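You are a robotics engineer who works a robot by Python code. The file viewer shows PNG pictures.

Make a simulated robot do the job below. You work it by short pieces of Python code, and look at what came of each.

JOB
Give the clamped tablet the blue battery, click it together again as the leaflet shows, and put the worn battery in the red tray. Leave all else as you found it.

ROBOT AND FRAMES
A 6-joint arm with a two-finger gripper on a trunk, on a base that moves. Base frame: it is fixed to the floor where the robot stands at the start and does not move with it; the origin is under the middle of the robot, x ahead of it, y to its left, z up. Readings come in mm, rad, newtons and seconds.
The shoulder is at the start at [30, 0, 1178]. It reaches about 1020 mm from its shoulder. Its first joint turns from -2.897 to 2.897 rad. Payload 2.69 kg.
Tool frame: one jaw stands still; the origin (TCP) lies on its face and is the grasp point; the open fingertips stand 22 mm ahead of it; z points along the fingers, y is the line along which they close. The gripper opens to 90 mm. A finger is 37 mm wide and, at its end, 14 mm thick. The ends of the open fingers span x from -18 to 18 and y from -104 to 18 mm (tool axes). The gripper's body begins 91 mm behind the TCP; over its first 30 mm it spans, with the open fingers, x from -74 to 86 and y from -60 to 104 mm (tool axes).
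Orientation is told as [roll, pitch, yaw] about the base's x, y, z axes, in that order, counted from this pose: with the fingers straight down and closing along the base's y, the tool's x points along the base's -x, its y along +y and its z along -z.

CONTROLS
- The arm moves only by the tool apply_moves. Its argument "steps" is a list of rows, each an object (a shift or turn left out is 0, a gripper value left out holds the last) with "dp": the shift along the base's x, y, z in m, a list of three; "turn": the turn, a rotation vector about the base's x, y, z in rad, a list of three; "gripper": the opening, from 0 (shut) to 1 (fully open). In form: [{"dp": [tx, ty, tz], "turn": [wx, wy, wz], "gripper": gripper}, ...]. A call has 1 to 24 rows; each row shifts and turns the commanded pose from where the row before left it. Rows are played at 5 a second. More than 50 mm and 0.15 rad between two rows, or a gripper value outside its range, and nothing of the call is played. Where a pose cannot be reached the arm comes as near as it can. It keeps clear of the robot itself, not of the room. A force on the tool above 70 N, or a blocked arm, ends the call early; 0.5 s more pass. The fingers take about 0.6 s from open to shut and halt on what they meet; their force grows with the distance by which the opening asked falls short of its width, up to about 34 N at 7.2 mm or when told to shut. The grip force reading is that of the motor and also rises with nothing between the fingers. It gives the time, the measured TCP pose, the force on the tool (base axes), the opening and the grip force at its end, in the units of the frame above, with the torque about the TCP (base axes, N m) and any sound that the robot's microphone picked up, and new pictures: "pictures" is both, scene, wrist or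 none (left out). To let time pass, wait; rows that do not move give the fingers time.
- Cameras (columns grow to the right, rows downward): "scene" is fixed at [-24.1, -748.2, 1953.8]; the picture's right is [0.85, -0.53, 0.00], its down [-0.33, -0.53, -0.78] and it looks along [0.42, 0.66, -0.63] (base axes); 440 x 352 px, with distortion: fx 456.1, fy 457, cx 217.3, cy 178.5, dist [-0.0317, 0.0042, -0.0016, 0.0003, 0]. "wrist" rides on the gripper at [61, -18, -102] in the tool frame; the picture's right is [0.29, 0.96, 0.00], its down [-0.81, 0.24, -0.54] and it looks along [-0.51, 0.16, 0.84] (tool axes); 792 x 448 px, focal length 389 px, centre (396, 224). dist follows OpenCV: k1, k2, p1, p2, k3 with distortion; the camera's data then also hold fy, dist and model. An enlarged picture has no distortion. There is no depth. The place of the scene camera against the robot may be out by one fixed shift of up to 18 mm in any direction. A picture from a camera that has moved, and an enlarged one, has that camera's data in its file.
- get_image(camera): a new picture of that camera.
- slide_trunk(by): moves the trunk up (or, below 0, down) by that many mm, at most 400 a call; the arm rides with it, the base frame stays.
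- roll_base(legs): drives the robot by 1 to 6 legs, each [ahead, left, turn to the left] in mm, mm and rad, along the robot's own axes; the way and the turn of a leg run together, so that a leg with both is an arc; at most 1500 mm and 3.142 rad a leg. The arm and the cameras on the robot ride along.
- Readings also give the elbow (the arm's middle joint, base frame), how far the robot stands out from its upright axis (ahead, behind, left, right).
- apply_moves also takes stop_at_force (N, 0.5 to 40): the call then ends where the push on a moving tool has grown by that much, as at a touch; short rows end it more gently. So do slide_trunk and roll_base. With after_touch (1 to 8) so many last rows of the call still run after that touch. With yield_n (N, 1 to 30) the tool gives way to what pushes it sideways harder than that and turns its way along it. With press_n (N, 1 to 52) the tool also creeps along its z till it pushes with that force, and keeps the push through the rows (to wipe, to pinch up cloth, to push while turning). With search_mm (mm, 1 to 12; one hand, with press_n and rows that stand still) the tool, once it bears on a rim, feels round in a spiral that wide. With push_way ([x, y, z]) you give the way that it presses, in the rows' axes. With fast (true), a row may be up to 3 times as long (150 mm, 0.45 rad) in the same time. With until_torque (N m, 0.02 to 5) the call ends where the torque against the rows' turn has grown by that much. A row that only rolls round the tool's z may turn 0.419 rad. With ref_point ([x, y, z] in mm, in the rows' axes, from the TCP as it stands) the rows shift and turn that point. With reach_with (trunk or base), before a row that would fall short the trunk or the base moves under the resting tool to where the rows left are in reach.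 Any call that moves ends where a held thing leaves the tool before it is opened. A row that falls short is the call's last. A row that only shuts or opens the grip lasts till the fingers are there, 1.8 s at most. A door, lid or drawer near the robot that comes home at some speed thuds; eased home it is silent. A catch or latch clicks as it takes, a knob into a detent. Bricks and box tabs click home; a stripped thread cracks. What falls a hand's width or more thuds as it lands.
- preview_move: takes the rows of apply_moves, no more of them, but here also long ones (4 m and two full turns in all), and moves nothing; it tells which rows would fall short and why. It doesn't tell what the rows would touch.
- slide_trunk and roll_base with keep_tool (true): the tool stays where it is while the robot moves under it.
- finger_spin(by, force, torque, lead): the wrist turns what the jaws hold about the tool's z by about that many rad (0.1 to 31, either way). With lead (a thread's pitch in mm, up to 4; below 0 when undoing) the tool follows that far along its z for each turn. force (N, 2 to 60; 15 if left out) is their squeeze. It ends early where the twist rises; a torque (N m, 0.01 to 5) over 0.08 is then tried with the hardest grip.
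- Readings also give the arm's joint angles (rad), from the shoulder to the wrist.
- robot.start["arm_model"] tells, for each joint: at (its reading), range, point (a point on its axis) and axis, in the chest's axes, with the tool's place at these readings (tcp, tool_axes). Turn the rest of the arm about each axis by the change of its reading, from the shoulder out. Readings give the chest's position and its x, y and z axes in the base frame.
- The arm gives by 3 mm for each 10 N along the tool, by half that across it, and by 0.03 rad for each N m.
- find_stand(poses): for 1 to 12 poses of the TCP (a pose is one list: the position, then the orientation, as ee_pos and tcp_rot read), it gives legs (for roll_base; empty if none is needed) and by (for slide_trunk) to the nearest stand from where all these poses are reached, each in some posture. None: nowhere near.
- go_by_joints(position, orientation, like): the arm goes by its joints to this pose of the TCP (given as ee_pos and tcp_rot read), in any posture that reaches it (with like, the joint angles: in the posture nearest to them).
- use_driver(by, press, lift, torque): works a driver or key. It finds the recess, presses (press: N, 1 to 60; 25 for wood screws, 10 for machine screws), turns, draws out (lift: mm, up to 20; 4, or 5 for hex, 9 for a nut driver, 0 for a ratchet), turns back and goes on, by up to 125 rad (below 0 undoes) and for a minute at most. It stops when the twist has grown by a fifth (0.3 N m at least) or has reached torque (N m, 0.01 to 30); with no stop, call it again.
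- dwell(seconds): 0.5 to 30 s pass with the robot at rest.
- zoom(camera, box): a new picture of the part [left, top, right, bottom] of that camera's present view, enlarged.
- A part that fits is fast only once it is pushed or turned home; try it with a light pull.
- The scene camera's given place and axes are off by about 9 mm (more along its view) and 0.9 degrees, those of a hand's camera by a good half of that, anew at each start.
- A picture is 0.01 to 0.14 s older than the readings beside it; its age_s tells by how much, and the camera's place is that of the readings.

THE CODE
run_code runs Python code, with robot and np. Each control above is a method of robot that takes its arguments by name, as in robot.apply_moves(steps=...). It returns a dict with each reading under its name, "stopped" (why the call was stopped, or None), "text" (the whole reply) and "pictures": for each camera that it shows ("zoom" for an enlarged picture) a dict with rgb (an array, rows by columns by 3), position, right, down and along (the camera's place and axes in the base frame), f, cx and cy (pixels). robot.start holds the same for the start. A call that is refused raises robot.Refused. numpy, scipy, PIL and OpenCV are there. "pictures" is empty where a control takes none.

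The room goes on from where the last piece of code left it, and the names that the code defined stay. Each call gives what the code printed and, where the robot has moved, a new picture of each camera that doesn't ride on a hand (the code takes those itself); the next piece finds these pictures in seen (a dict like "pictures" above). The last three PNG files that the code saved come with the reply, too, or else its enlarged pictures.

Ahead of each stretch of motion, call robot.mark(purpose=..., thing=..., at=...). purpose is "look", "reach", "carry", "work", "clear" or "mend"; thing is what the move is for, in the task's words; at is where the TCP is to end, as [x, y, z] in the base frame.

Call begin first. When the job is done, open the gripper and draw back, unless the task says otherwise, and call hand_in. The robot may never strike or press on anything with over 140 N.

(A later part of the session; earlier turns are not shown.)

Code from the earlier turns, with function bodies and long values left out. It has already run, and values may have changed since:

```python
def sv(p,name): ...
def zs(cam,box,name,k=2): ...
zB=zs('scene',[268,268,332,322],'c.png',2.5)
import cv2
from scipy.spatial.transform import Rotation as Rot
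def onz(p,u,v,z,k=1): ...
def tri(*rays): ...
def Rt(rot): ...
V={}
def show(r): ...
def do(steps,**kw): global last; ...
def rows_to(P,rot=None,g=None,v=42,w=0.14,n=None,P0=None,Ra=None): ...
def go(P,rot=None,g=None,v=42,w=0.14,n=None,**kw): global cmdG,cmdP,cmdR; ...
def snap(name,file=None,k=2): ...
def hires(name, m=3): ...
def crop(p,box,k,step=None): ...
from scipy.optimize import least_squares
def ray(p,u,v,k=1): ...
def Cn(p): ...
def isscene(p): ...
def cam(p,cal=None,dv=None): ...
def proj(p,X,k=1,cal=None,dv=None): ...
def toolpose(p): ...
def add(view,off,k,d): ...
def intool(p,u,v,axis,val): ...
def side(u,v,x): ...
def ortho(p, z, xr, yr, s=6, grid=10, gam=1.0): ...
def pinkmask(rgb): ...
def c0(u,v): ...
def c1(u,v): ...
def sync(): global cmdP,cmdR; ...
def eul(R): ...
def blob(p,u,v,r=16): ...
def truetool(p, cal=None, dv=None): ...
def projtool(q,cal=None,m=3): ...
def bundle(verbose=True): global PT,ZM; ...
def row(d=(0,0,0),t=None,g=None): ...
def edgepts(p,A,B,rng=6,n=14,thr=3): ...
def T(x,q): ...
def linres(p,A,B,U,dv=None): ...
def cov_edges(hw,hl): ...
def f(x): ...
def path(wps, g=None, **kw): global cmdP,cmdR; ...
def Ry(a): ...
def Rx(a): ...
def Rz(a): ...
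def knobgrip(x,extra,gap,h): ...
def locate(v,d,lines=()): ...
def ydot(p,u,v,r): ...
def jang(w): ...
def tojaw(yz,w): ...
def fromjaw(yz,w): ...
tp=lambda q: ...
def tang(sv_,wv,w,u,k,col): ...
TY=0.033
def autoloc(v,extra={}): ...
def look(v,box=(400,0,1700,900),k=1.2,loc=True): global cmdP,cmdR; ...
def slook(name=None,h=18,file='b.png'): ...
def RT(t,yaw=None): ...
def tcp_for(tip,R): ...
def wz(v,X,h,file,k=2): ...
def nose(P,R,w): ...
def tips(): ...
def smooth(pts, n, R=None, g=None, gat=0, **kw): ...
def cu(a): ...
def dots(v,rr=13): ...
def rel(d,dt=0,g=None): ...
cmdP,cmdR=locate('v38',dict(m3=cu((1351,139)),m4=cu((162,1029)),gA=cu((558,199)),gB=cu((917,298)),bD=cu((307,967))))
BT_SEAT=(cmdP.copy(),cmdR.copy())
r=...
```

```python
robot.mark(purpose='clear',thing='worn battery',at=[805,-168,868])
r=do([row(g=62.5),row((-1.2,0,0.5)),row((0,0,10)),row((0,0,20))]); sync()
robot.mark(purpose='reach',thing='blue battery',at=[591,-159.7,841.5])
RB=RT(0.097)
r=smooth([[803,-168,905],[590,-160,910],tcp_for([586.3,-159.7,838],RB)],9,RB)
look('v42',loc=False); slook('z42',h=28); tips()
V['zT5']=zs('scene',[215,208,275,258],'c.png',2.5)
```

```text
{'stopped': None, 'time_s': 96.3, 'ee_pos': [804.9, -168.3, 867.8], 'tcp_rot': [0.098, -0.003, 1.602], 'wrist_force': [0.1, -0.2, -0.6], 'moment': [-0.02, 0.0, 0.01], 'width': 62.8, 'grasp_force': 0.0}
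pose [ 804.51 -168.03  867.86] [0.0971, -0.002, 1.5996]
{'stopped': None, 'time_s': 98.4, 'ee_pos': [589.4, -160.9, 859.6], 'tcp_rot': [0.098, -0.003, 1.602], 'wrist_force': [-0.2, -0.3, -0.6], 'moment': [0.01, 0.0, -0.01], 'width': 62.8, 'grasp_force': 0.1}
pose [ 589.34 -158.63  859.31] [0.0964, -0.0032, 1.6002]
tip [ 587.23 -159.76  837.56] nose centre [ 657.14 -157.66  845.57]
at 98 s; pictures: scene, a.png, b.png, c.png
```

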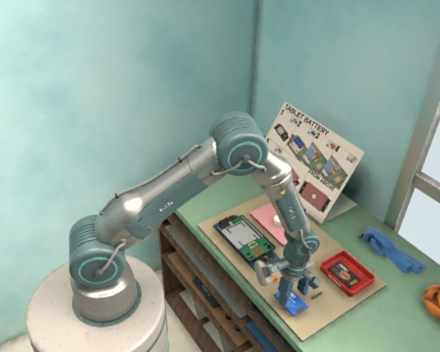

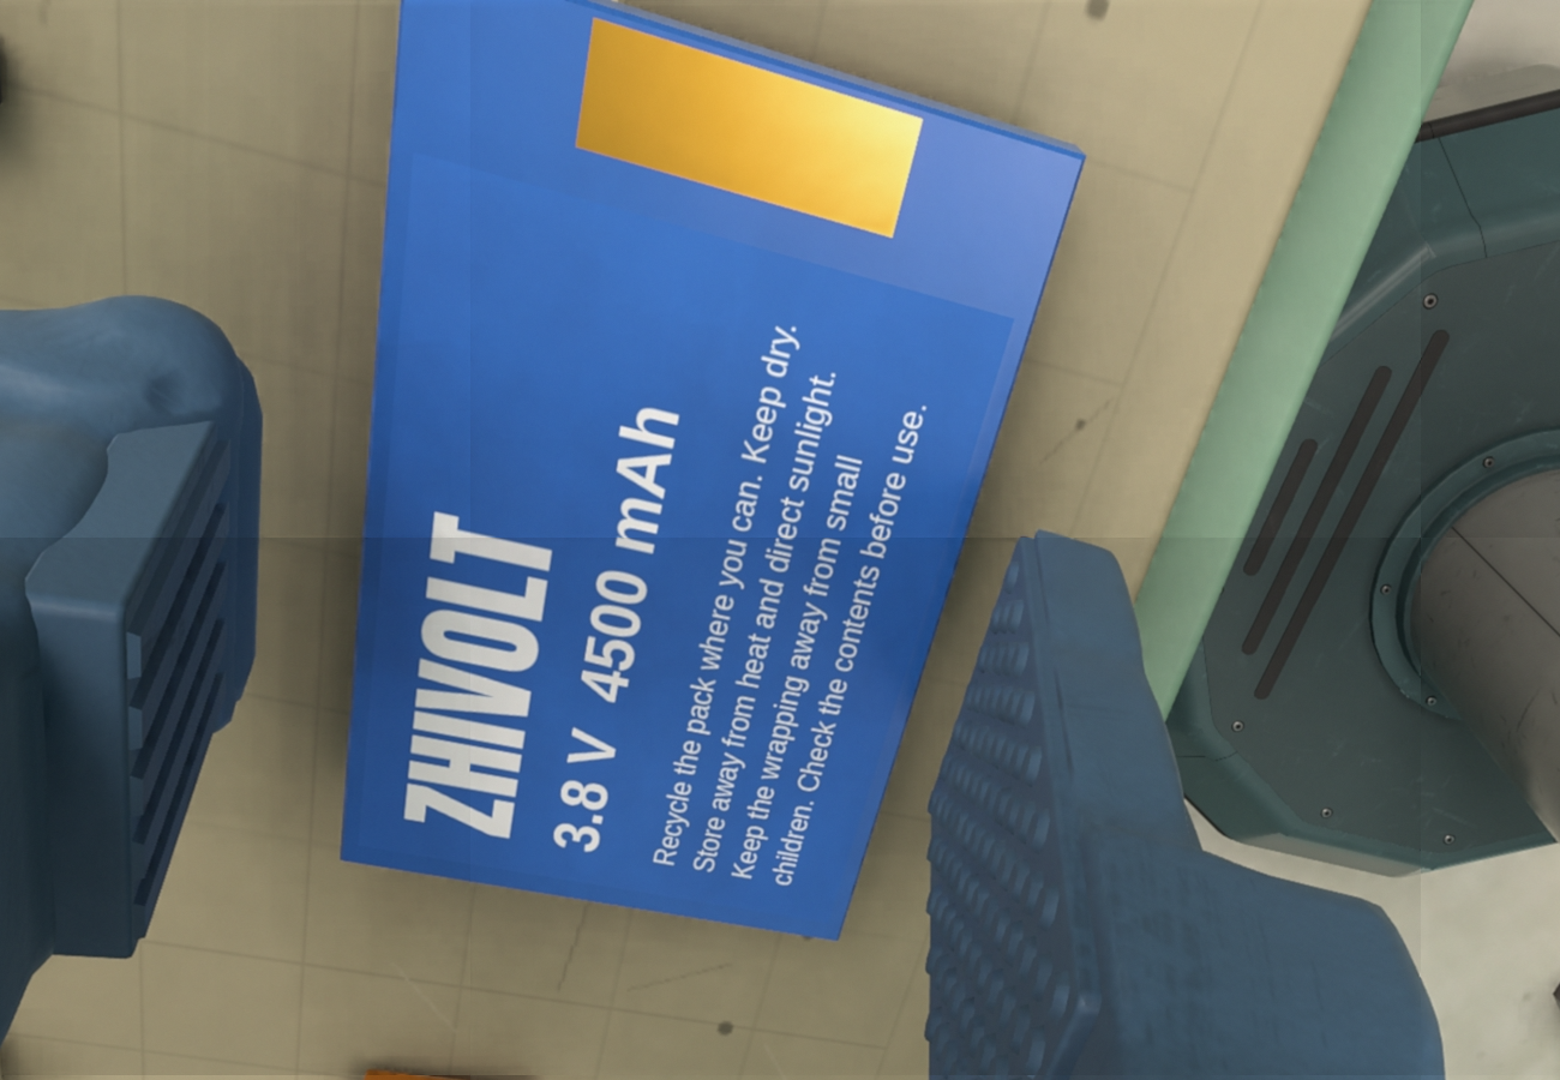

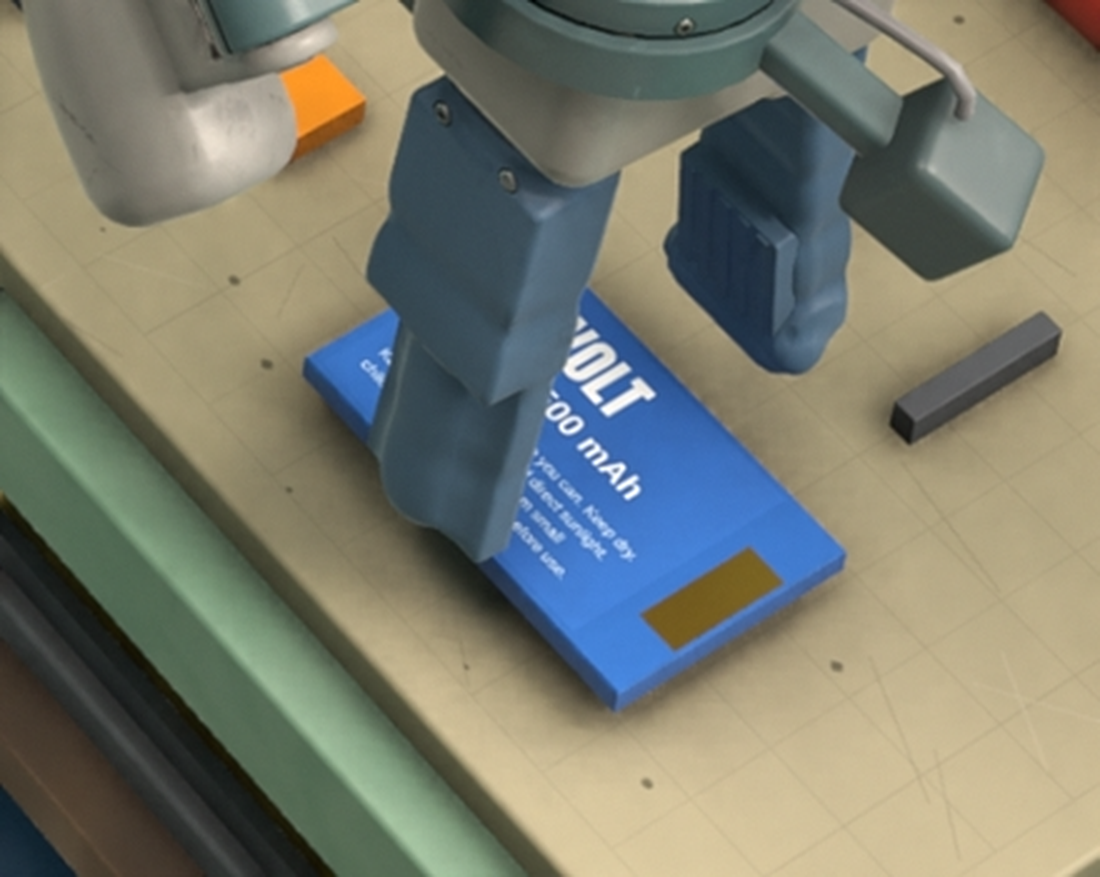

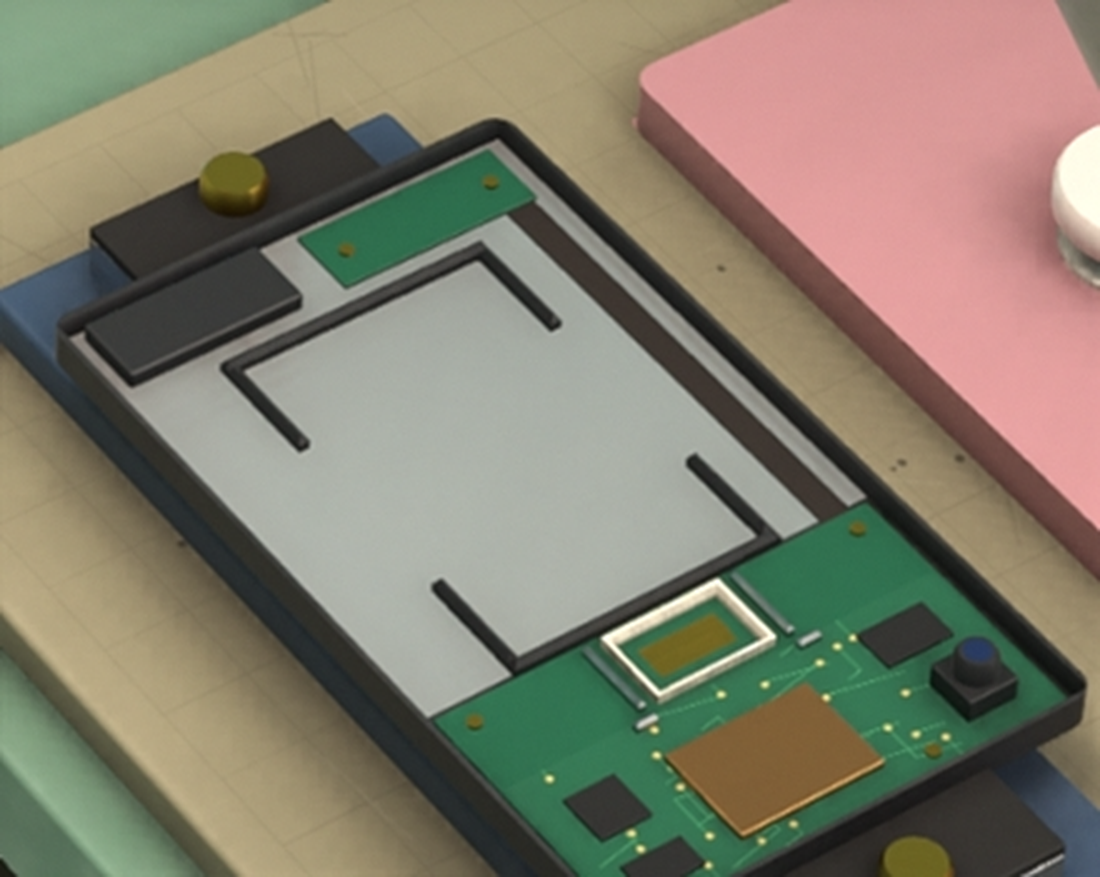

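```python
U38=[(578,53),(952,165),(917,298),(558,199),(1135,207),(854,1045),(307,967)]
BW=np.array([onz(V['v38'],*cu(u),845.3) for u in U38]); print(BW)
BC=(BW[4]+BW[6])/2; BAT0=np.r_[BC,0,0,TY]; BM=(BW-BC)@Rz(TY); print(BC,BM)
def pnp(v,M,U,x0,flat=None):
    def f(x):
        r=(proj(V[v],T(x,M))-np.array(U)).ravel()
        return r if flat is None else np.r_[r,x[3:5]/flat]
    s=least_squares(f,x0,x_scale='jac'); print('pose',s.x[:3],s.x[3:]*1000,'rms',np.sqrt(np.mean(s.fun**2)).round(2)); return s.x
def RX(x): return Rot.from_euler('xyz',x[3:6]).as_matrix()
def carryover(xa,xb,P,R):
    # tool pose (P,R) belongs to part pose xa; give the one for part pose xb
    D=RX(xb)@RX(xa).T; return xb[:3]+D@(P-xa[:3]),D@R
xb=pnp('v42',BM,[cu(u) for u in[(594,17),(922,119),(892,238),(576,147),(1085,156),(838,940),(341,859)]],np.r_[617,-158,826,0,0,TY])
Pg,Rg=carryover(BAT0,xb,*BT_SEAT); cmdP,cmdR=truetool(V['v42']); print(Pg,eul(Rg),cmdP,eul(cmdR))
```

```text
[[658.37  92.54 845.3 ]
 [630.37  91.55 845.3 ]
 [629.98 101.68 845.3 ]
 [658.08 102.65 845.3 ]
 [615.69  90.14 845.3 ]
 [612.41 180.7  845.3 ]
 [669.88 183.03 845.3 ]]
[642.79 136.59 845.3 ] [[ 14.12 -44.54   0.  ]
 [-13.89 -44.6    0.  ]
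 [-13.95 -34.47   0.  ]
 [ 14.17 -34.42   0.  ]
 [-28.61 -45.52   0.  ]
 [-28.9   45.09   0.  ]
 [ 28.61  45.52   0.  ]]
pose [ 616.9  -157.95  826.46] [ 9.08  4.11 30.97] rms 0.49
[ 590.45 -159.08  841.37] [0.0978, -0.0098, 1.5975] [ 589.34 -158.63  859.31] [0.0964, -0.0032, 1.6002]
at 98 s; pictures: none, as the robot has not moved
```

```python
RB=RT(0.095,0.031)
r=path([(Pg+[-2,0,5],RB,2),(Pg+[-2,0,0],None,1)])
look('v43',loc=False); tips()
def goldquad(v):
    a=V[v]['rgb'][0:600,600:1500].astype(float); m=((a[...,0]>120)&(a[...,0]>a[...,2]*1.35)&(a[...,1]>a[...,2]*1.15)).astype('u1')
    k,lab,stt,cen=cv2.connectedComponentsWithStats(m); return cen[1:][stt[1:,4]>3000]+[600,0]
def battpose(v,x0):
    x=x0.copy(); hw,hl=28.75,45.3; g=BM[:4]
    segs=[(g[i]*.85+g[(i+1)%4]*.15,g[i]*.15+g[(i+1)%4]*.85) for i in range(4)]+[((hw,-38,0),(hw,-22,0)),((hw,25,0),(hw,42,0)),((-hw,-42,0),(-hw,-20,0)),((-hw,25,0),(-hw,42,0)),((-25,hl,0),(25,hl,0))]
    for rng in(16,8,4):
        E=[(s,edgepts(V[v],*T(x,s),rng,8,4)) for s in segs]
        s=least_squares(lambda x:np.concatenate([linres(V[v],*T(x,sg),U) for sg,U in E]),x,x_scale='jac',loss='cauchy'); x=s.x
    print('batt',x[:3],x[3:]*1000,'n',len(s.fun),np.median(abs(s.fun)).round(2)); return x
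BAT0=battpose('v38',BAT0); xb=battpose('v43',xb)
Pg,Rg=carryover(BAT0,xb,*BT_SEAT); cmdP,cmdR=truetool(V['v43']); print(Pg,eul(Rg),cmdP,eul(cmdR))
```

```text
{'stopped': None, 'time_s': 99.4, 'ee_pos': [588.8, -161.2, 840.9], 'tcp_rot': [0.091, 0.0, 1.6], 'wrist_force': [0.1, 0.2, 0.5], 'moment': [0.01, -0.01, 0.05], 'width': 62.8, 'grasp_force': 0.0}
pose [ 588.75 -160.84  840.28] [0.0924, 0.002, 1.6003]
tip [ 586.76 -161.1   818.68] nose centre [ 656.62 -159.04  827.08]
batt [642.71 136.58 845.43] [  2.15 -15.52  34.75] n 72 0.35
batt [ 617.57 -158.78  825.79] [  1.27 -40.95  35.72] n 54 0.26
[ 590.77 -159.85  839.78] [0.0682, -0.0001, 1.6006] [ 588.75 -160.84  840.28] [0.0924, 0.002, 1.6003]
at 99 s; pictures: scene, a.png
```

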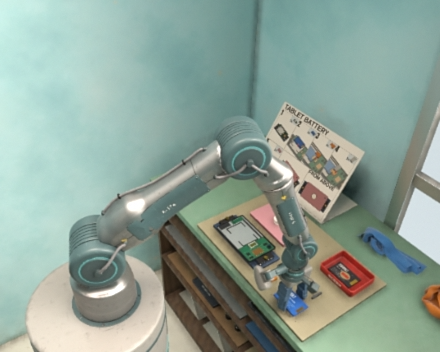

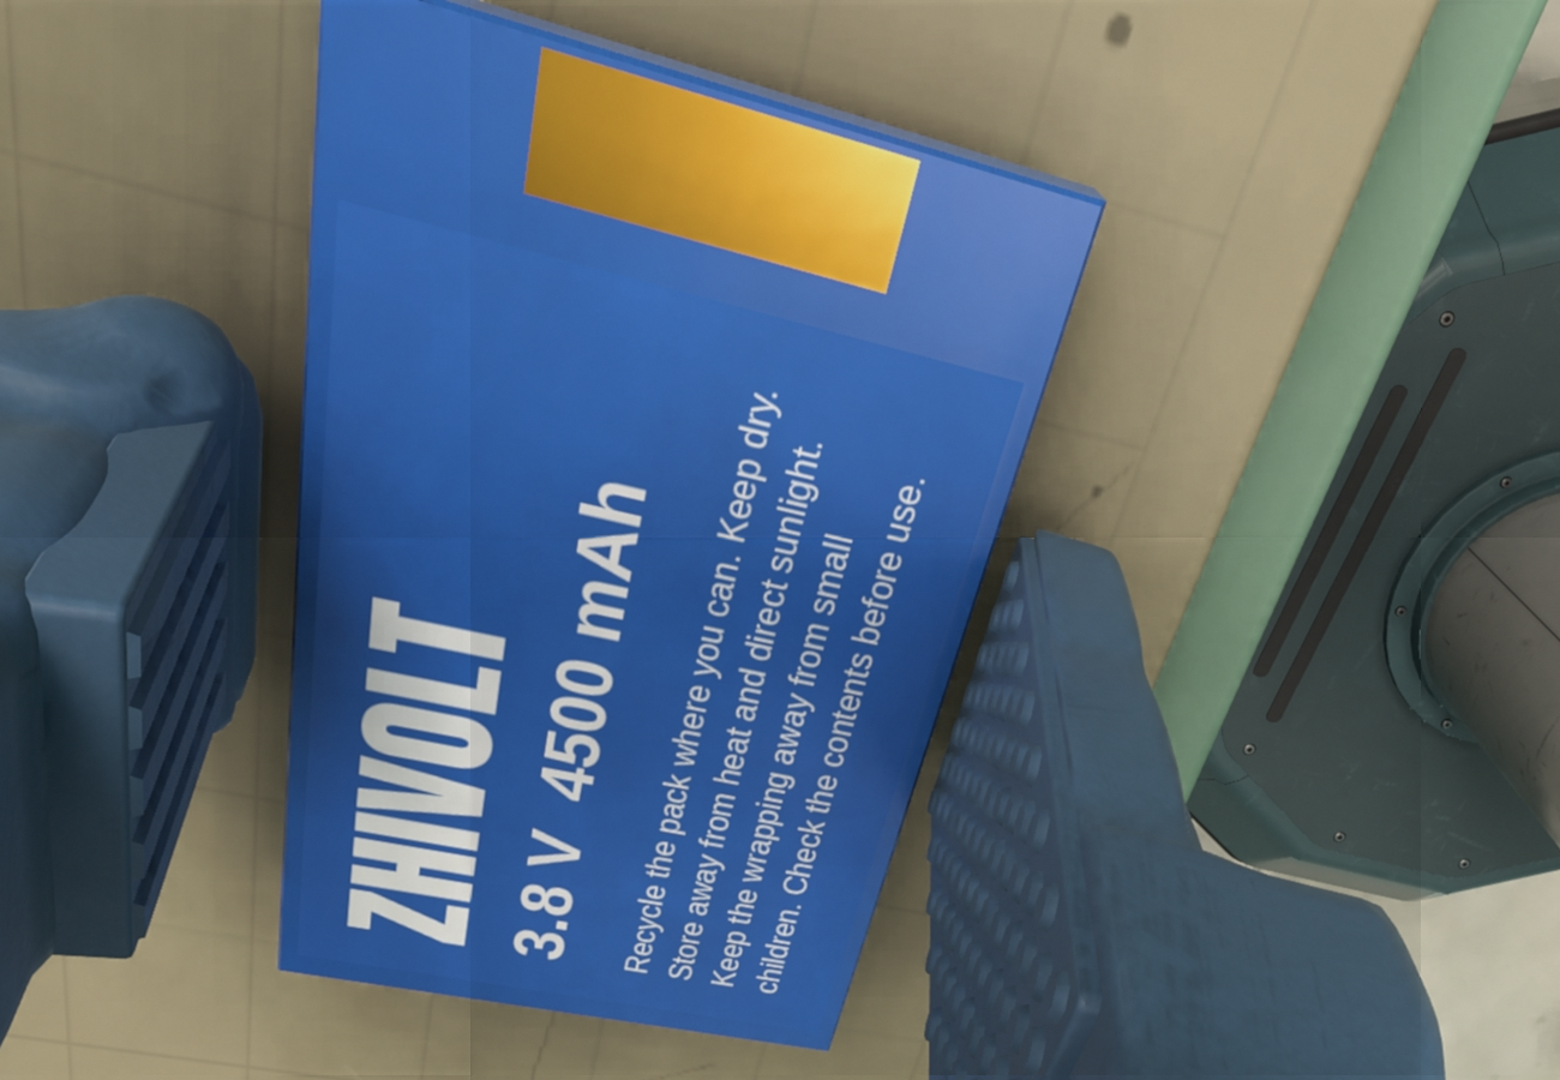

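```python
BAT0=np.r_[BC,0,0,TY]
xb=pnp('v43',BM,[cu(u) for u in[(541,46),(920,160),(886,294),(524,193),(1106,202),(829,1050),(279,969)]],xb,flat=0.002)
Pg,Rg=carryover(BAT0,xb,*BT_SEAT); d=Pg-cmdP; print(d)
r=do([row(d*[.9,1,1],(0,0.002,0)),row(g=53.5),row(),row(),row()]); sync()
look('v44',loc=False); tips()
```

```text
pose [ 617.82 -159.51  826.14] [ 1.04  0.93 32.2 ] rms 0.69
[2.56 0.29 0.68]
{'stopped': None, 'time_s': 100.6, 'ee_pos': [591.2, -160.8, 842.6], 'tcp_rot': [0.096, 0.002, 1.604], 'wrist_force': [-0.3, -0.1, -0.1], 'moment': [-0.02, 0.0, 0.0], 'width': 57.0, 'grasp_force': 16.3}
    ['mean force: [-0.04, -0.1, 0.04]']
pose [ 590.45 -160.77  842.15] [0.0957, 0.0024, 1.6033]
tip [ 588.72 -160.9   820.48] nose centre [ 652.88 -158.78  827.82]
at 101 s; pictures: scene, a.png
```

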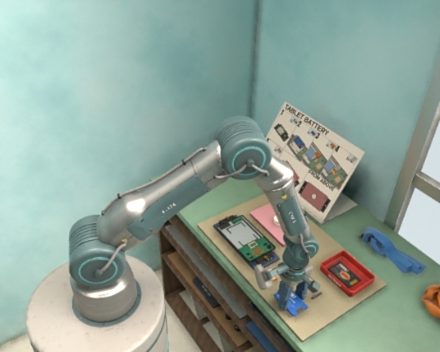

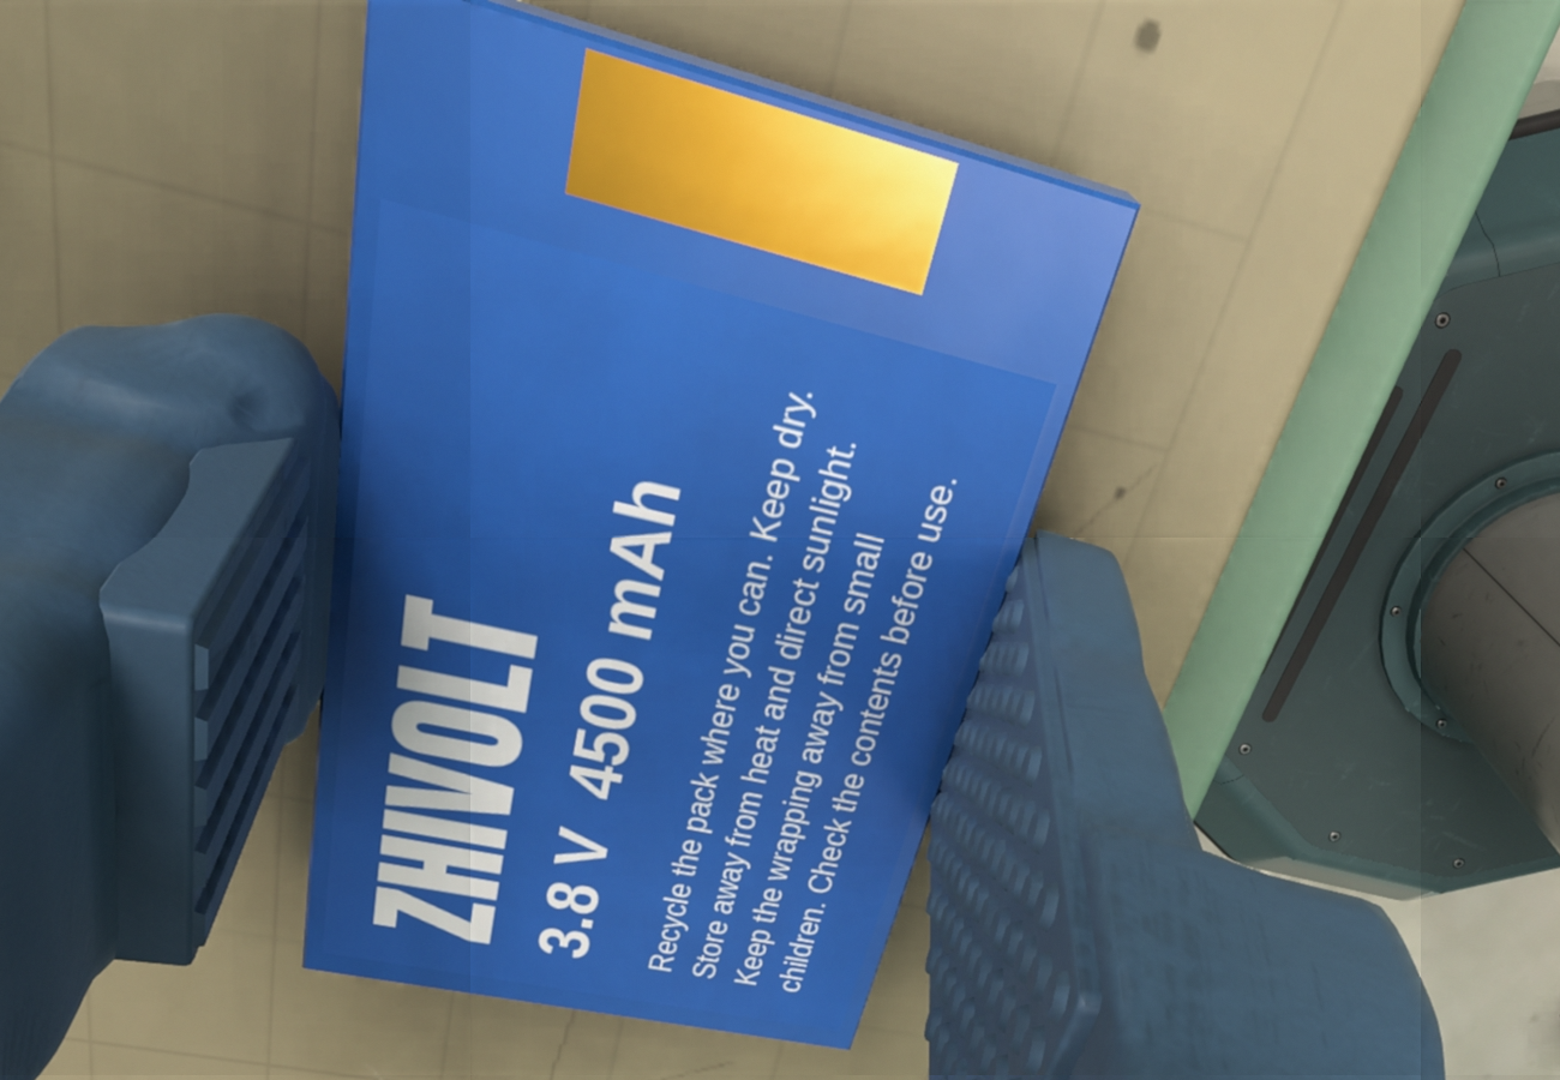

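```python
UB=[cu(u) for u in[(586,48),(959,163),(922,295),(565,194),(1141,205),(850,1049),(303,967)]]
xb=pnp('v44',BM,UB,xb,flat=0.002)
PB,RBs=carryover(xb,BAT0,*truetool(V['v44'])); print(PB,eul(RBs),BT_SEAT[0])
robot.mark(purpose='carry',thing='blue battery',at=PB.tolist())
r=smooth([[591,-160,925],[600,-20,905],PB+[0,0,70],PB+[0,0,7]],16,RBs)
look('v45',loc=False); slook(h=22); tips()
```

```text
pose [ 616.85 -160.09  827.7 ] [ 2.7   0.08 28.3 ] rms 0.89
[616.38 135.81 859.75] [0.0956, 0.0051, 1.608] [616.27 135.54 860.1 ]
{'stopped': None, 'time_s': 105.0, 'ee_pos': [616.0, 133.8, 869.2], 'tcp_rot': [0.1, 0.008, 1.614], 'wrist_force': [-0.6, -0.6, -0.4], 'moment': [0.01, -0.02, 0.03], 'width': 57.0, 'grasp_force': 16.0}
pose [614.23 135.57 867.73] [0.1003, 0.0049, 1.6128]
tip [612.92 134.45 846.57] nose centre [677.09 137.23 853.65]
at 105 s; pictures: scene, a.png, b.png
```

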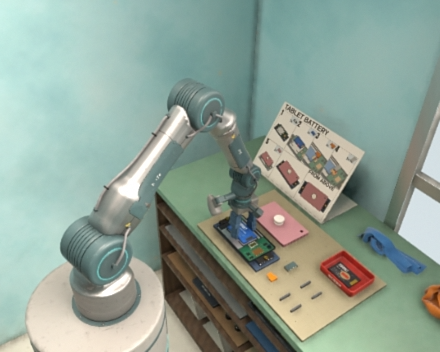

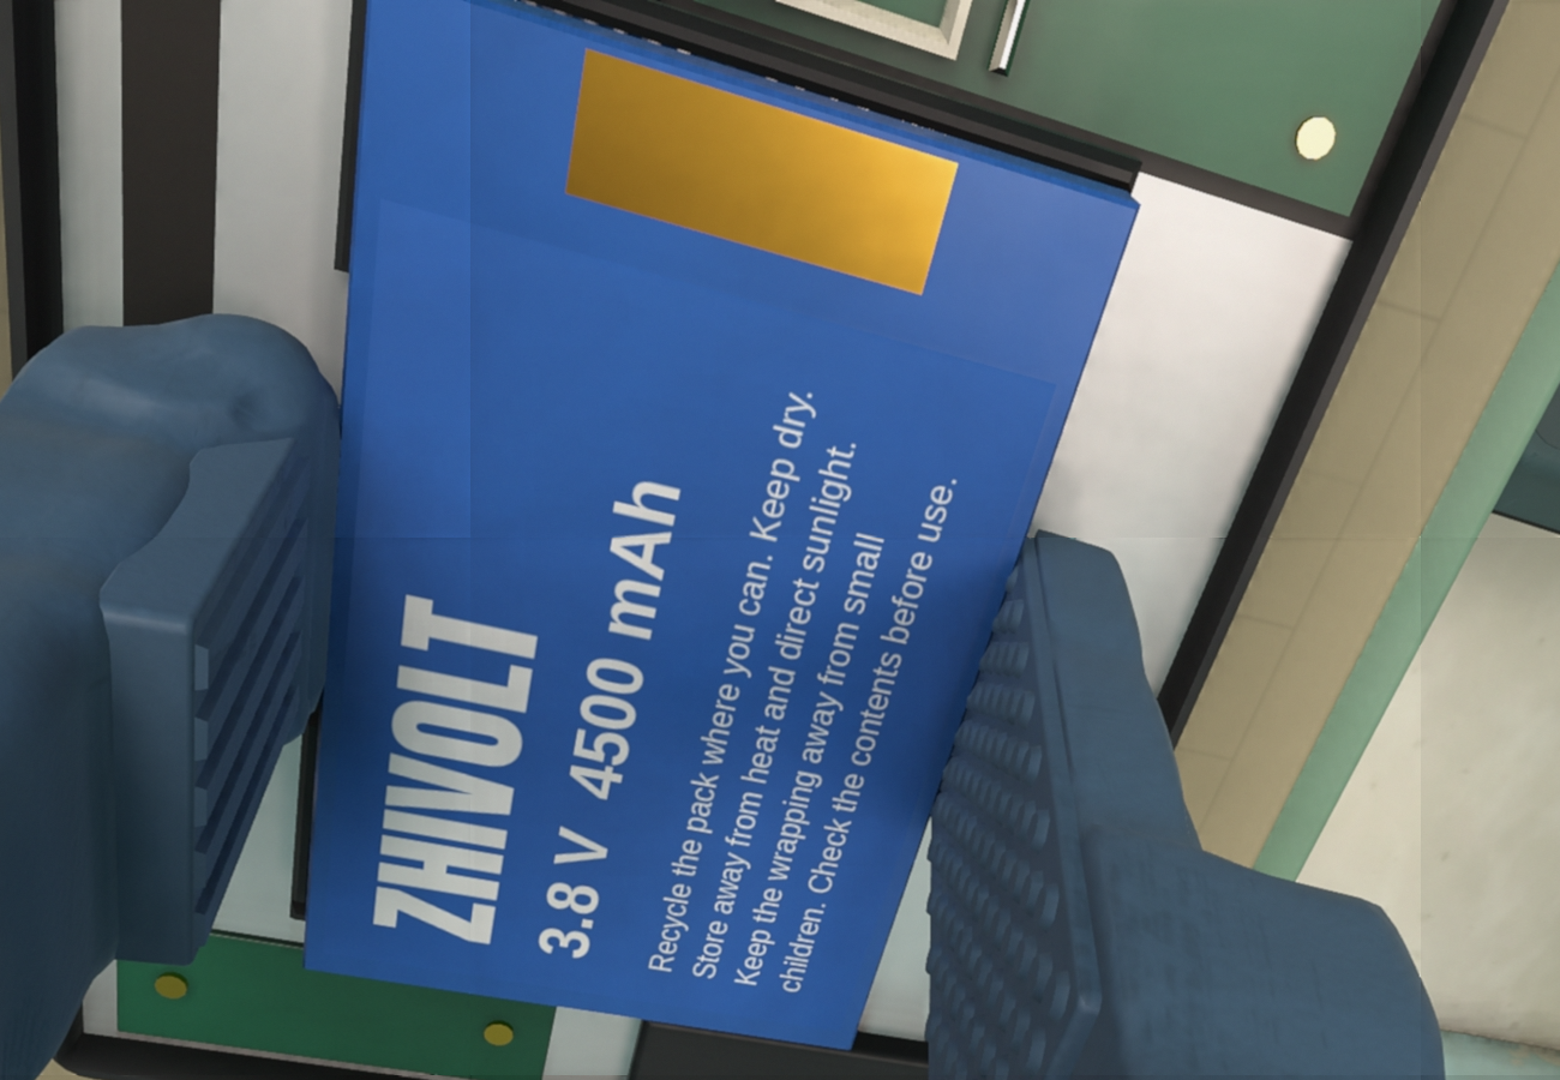

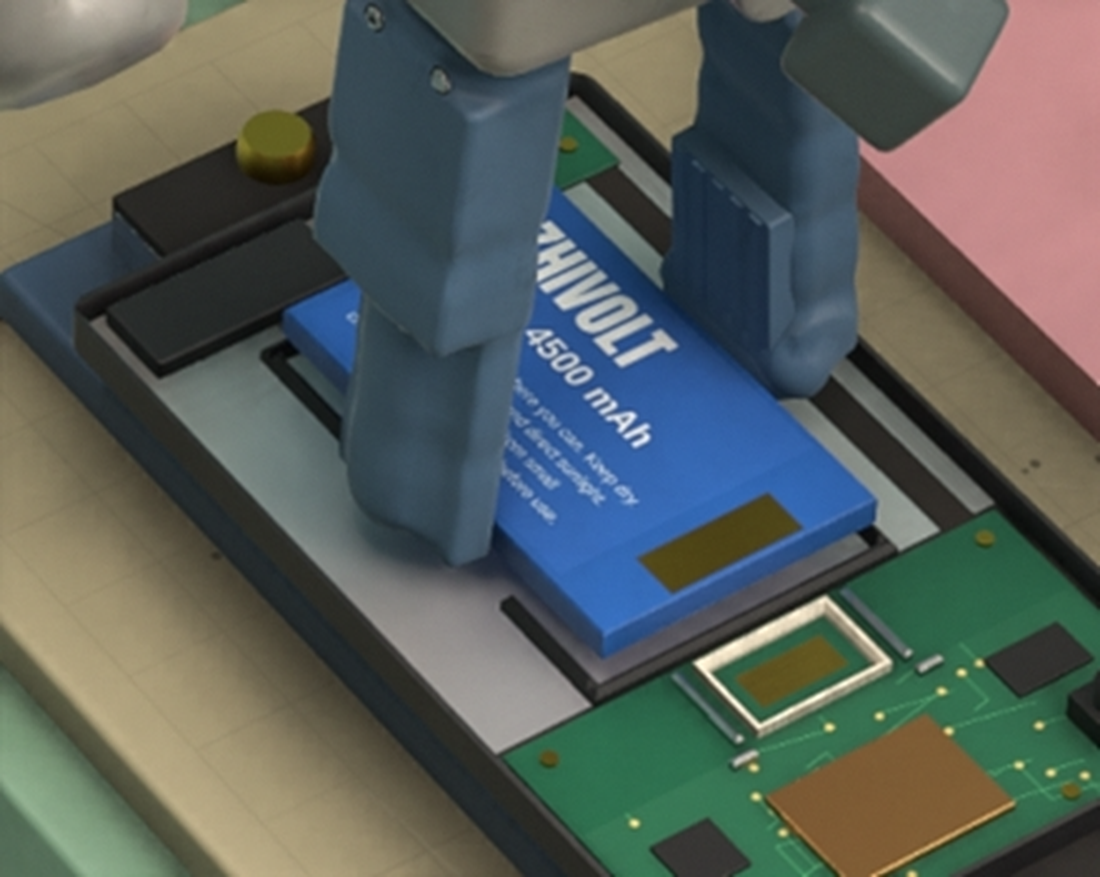

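```python
LM38={'k1':((1351,139),839.9),'k2':((162,1029),839.5),'k3':((1163,179),838.3),'k4':((967,62),842),'k5':((313,292),840.5),'k6':((284,960),840.5)}
for n,(u,z) in LM38.items(): PT[n]=onz(V['v38'],*cu(u),z)
cmdP,cmdR=locate('v45',{n:cu(u) for n,u in zip(LM38,[(1315,138),(171,986),(1140,172),(954,58),(335,268),(290,917)])})
print(PB-cmdP)
r=path([(PB+[0,0,4.5],RBs,1)])
r=do([row((0,0,-1))]*8,stop_at_force=4); sync()
look('v46',loc=False); slook(h=22); tips()
```

```text
v45 true [615.83 134.92 867.75] [0.0993, 0.006, 1.6127] cost 5.8
[ 0.55  0.89 -8.  ]
{'stopped': None, 'time_s': 105.5, 'ee_pos': [613.4, 138.0, 864.9], 'tcp_rot': [0.089, 0.008, 1.607], 'wrist_force': [0.1, -0.4, -1.2], 'moment': [0.02, 0.0, 0.01], 'width': 57.0, 'grasp_force': 16.5}
pose [614.15 137.53 864.24] [0.0893, 0.0063, 1.6042]
{'stopped': "stopped in row 7: the force on the tool changed by as much as was asked; the commanded pose now lies on the row's line, as far along as the tool got", 'time_s': 107.4, 'ee_pos': [616.0, 136.8, 859.6], 'tcp_rot': [0.087, 0.008, 1.607], 'wrist_force': [1.4, -0.5, 0.8], 'moment': [-0.01, -0.03, 0.05], 'width': 57.0, 'grasp_force': 16.2}
    ["stopped in row 7: the force on the tool changed by as much as was asked; the commanded pose now lies on the row's line, as far along as the tool got"]
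pose [615.81 136.75 860.73] [0.0879, 0.0091, 1.6041]
tip [613.99 136.52 838.25] nose centre [678.08 138.82 846.14]
at 107 s; pictures: scene, a.png, b.png
```

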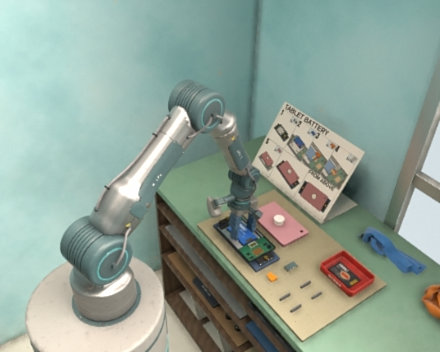

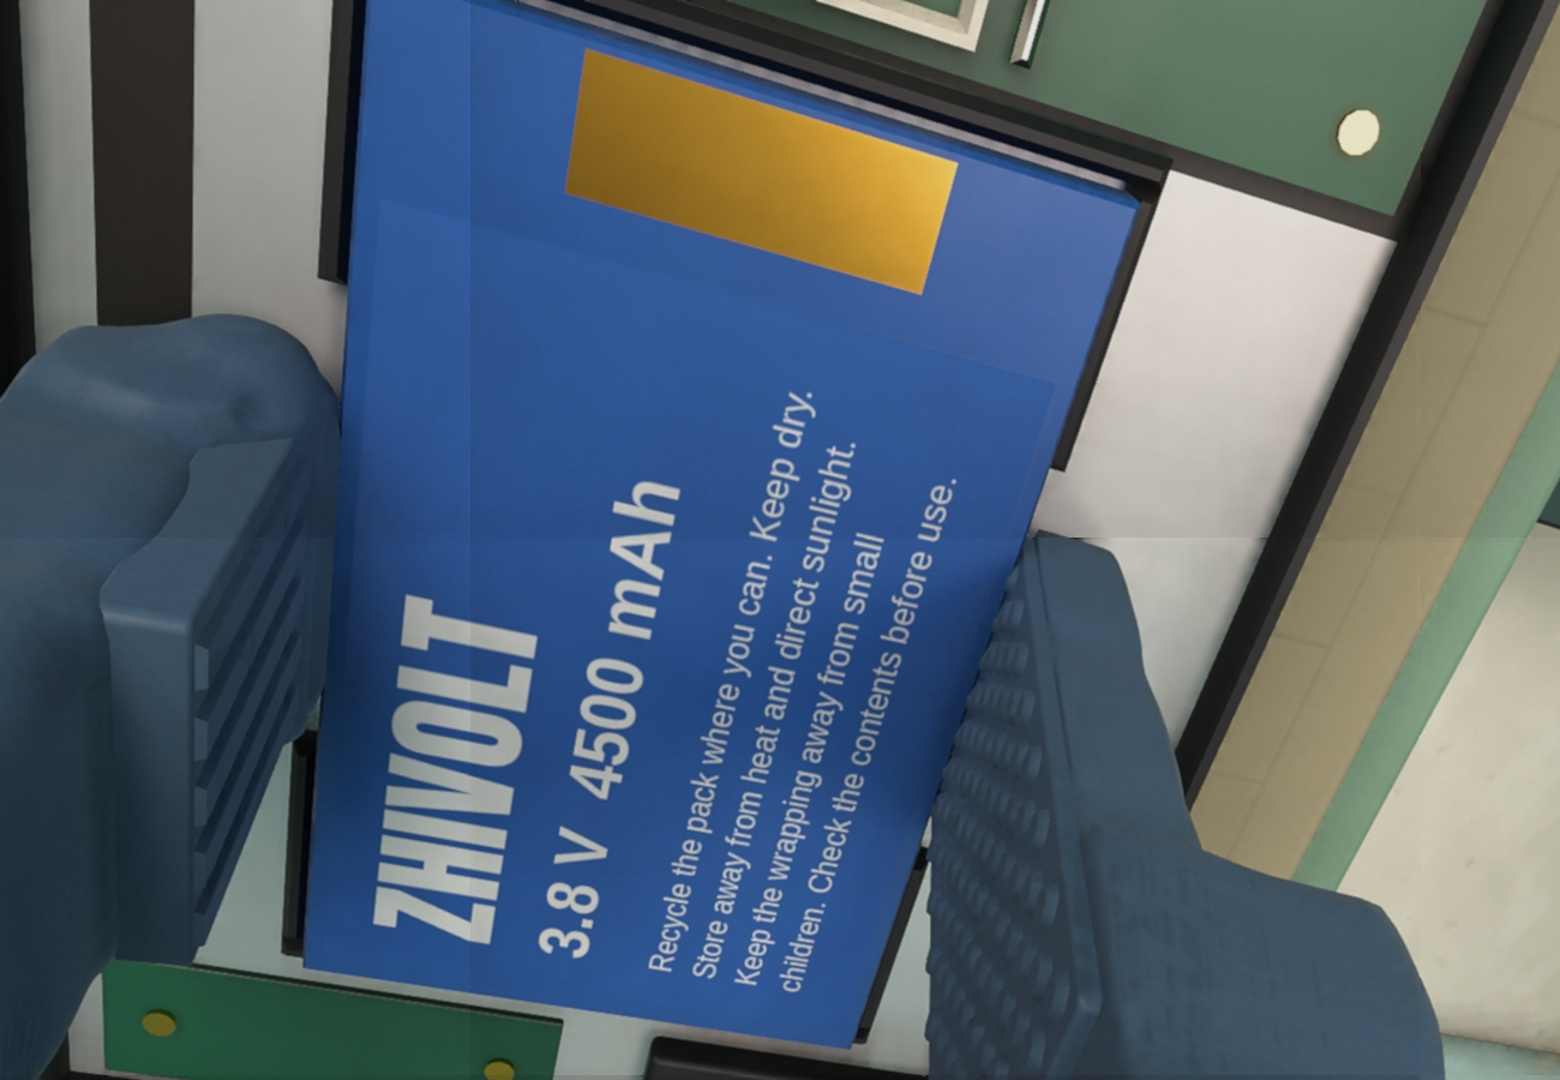

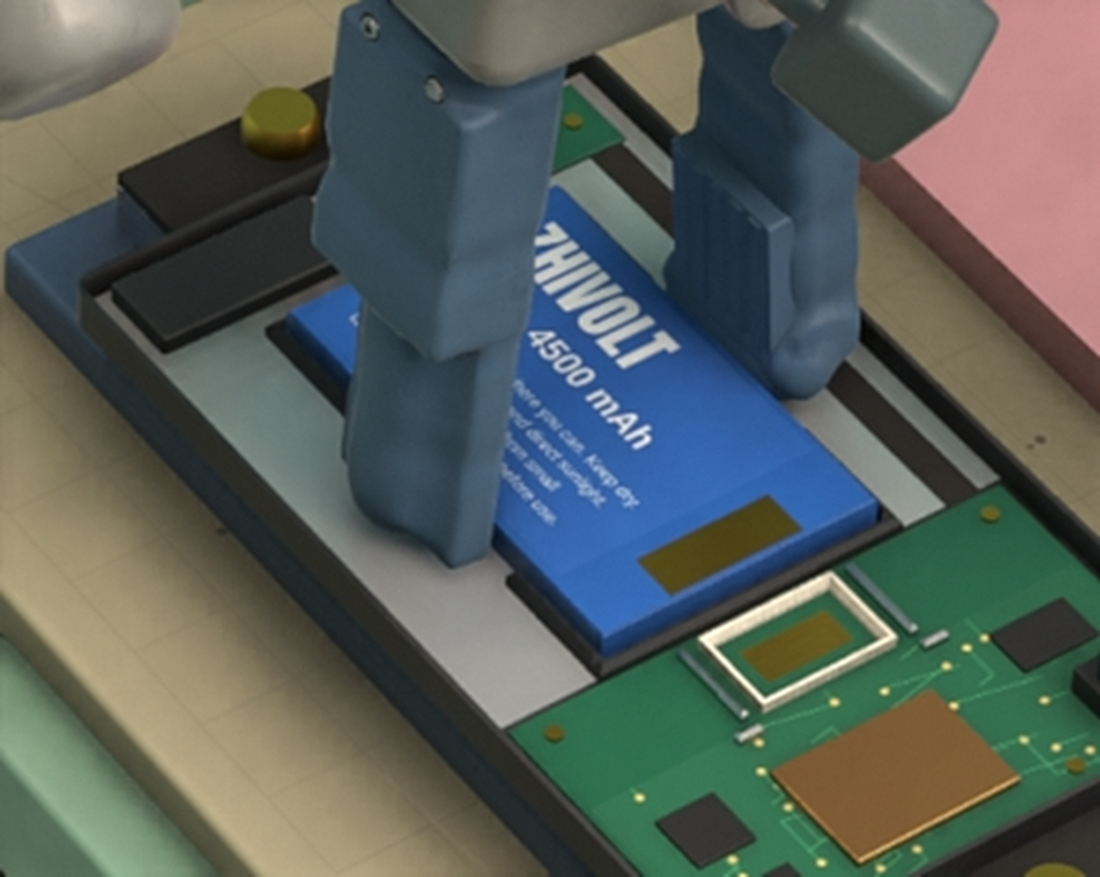

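```python
cmdP,cmdR=locate('v46',{n:cu(u) for n,u in zip(LM38,[(1358,133),(159,1023),(1170,171),(975,50),(318,278),(281,953)])})
print(PB-cmdP,eul(RBs)); x=pnp('v46',BM,UB,BAT0); print(BAT0)
```

```text
v46 true [616.23 136.48 859.97] [0.0873, 0.0092, 1.6053] cost 2.5
[ 0.15 -0.67 -0.22] [0.0956, 0.0051, 1.608]
pose [642.74 137.18 845.53] [ 2.32 -6.25 30.22] rms 0.68
[642.79 136.59 845.3    0.     0.     0.03]
at 107 s; pictures: none, as the robot has not moved
```

```python
robot.mark(purpose='work',thing='blue battery',at=PB.tolist())
r=do([row((0,-0.7,0),(0.003,0.006,0)),row((0,0,-2)),row(),row()])
robot.mark(purpose='clear',thing='blue battery',at=[615,135.8,875])
r=do([row((0,0,1.8),g=61),row((-0.5,0,0.5)),row((-0.8,0,1)),row((0,0,13))]); sync()
look('v47',loc=False); slook(h=22); tips()
```

```text
{'stopped': None, 'time_s': 108.3, 'ee_pos': [616.1, 136.8, 859.6], 'tcp_rot': [0.091, 0.004, 1.608], 'wrist_force': [-0.1, 2.4, 5.6], 'moment': [-0.07, -0.16, 0.06], 'width': 57.0, 'grasp_force': 16.5}
    ['mean force: [0.33, 2.3, 5.85]']
{'stopped': None, 'time_s': 109.6, 'ee_pos': [614.5, 135.4, 873.6], 'tcp_rot': [0.101, 0.002, 1.608], 'wrist_force': [0.0, 0.3, -0.4], 'moment': [0.01, 0.0, 0.01], 'width': 60.9, 'grasp_force': 0.0}
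pose [615.93 137.53 873.7 ] [0.1005, 0.0005, 1.6055]
tip [613.   136.36 851.76] nose centre [681.04 138.82 859.25]
at 110 s; pictures: scene, a.png, b.png
```

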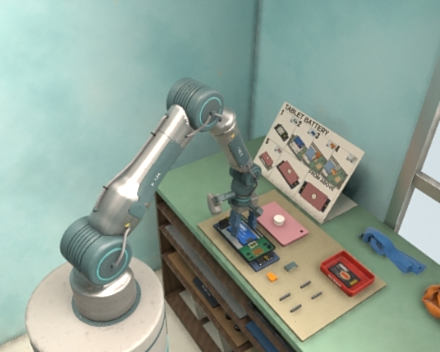

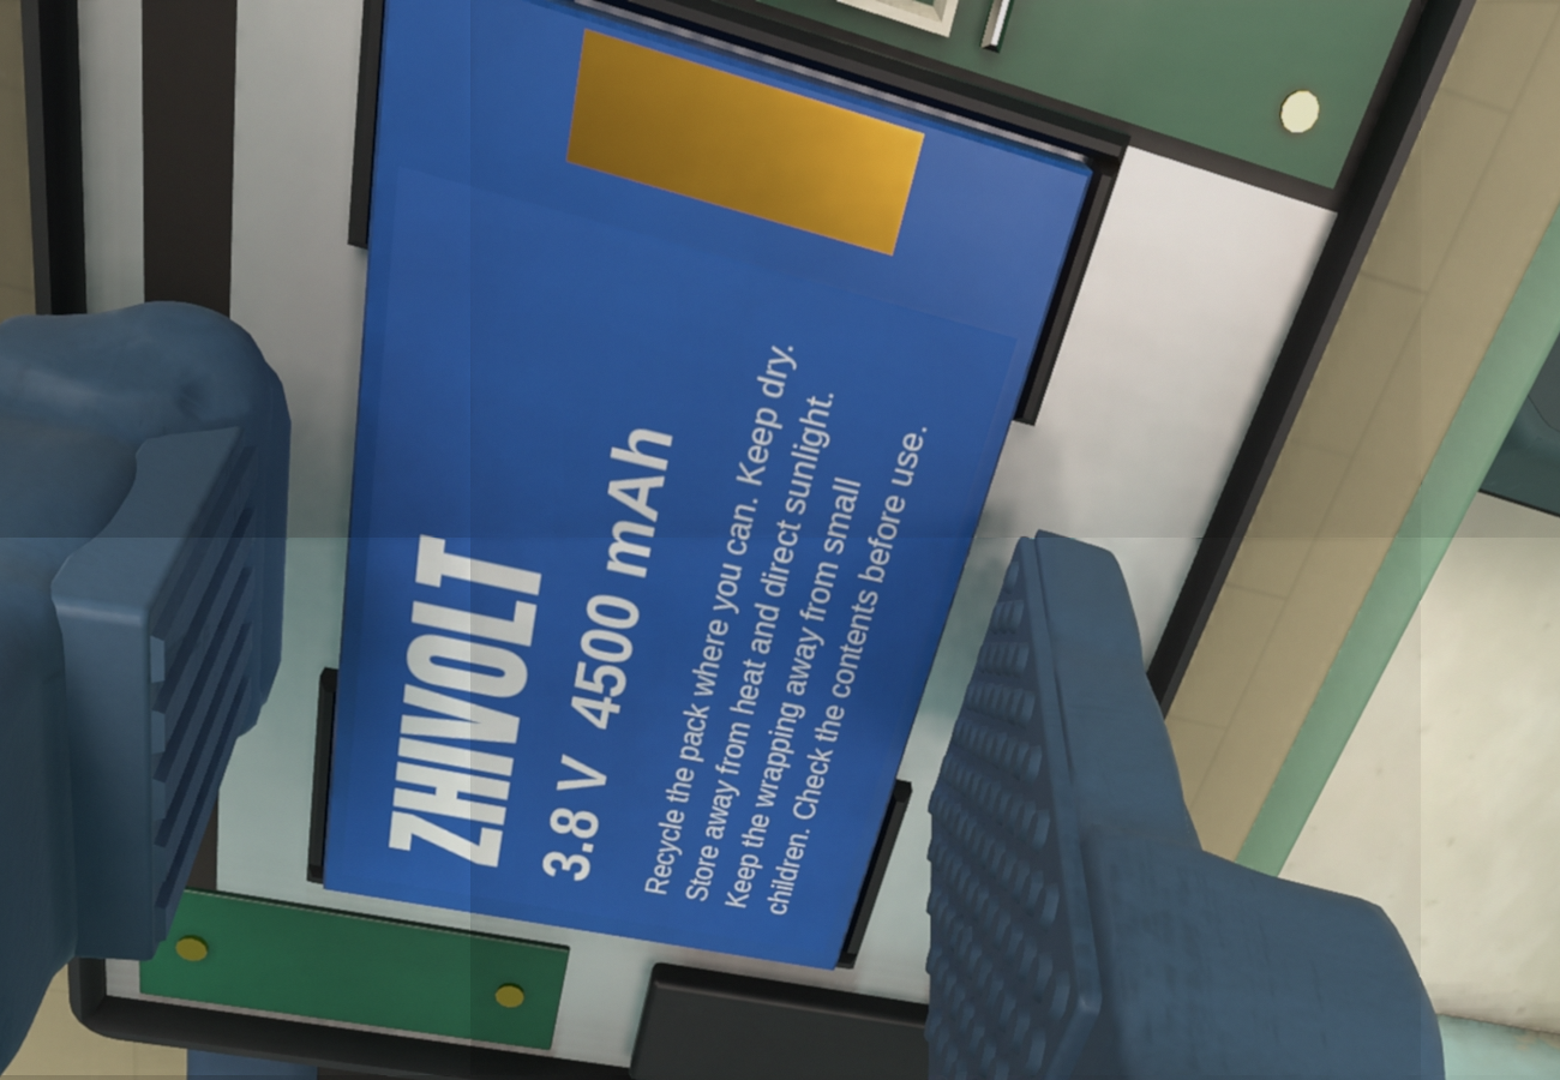

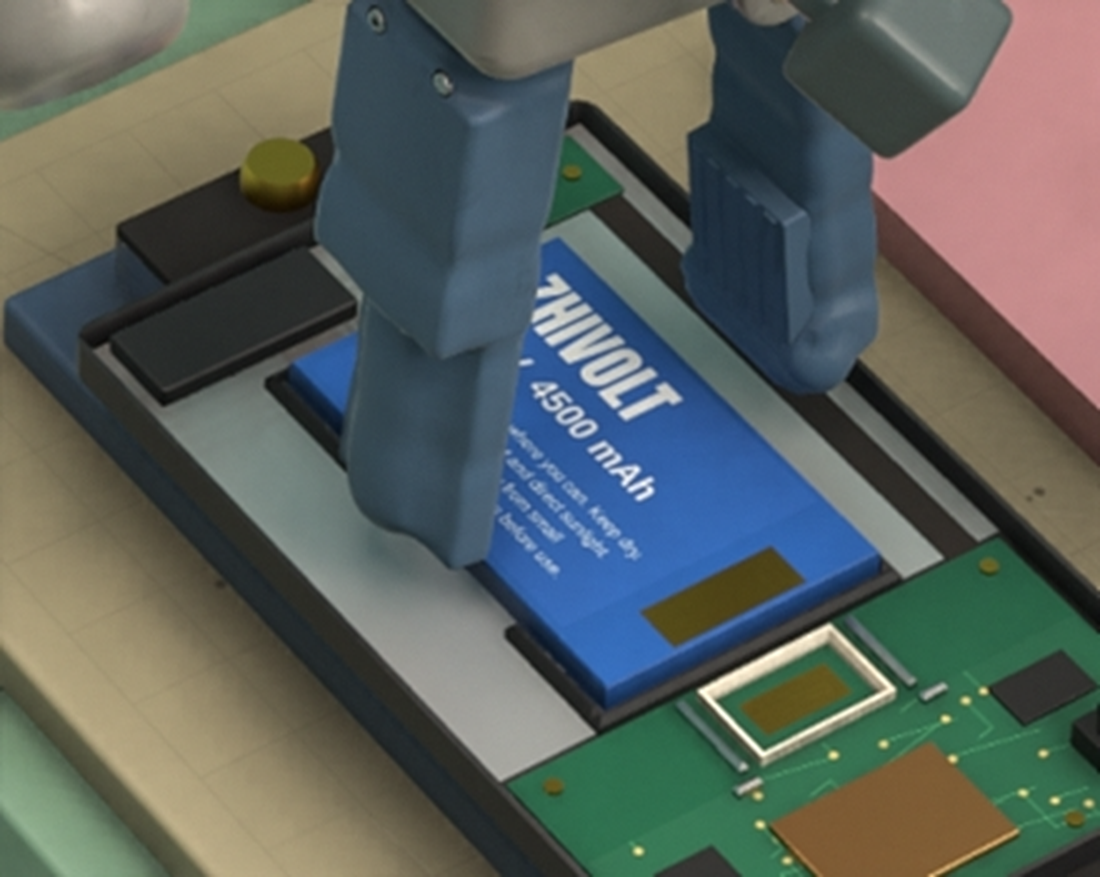

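```python
cmdP,cmdR=locate('v47',{n:cu(u) for n,u in zip(LM38,[(1300,111),(191,948),(1129,147),(948,37),(348,243),(307,880)])})
x=pnp('v47',BM,[cu(u) for u in[(584,29),(924,133),(892,256),(566,161),(1092,171),(835,969),(324,887)]],BAT0); print(BAT0[:3])
```

```text
v47 true [615.78 135.96 873.2 ] [0.1002, 0.0011, 1.6071] cost 4.3
pose [643.51 137.12 845.23] [ 3.81  6.35 34.63] rms 0.7
[642.79 136.59 845.3 ]
at 110 s; pictures: none, as the robot has not moved
```

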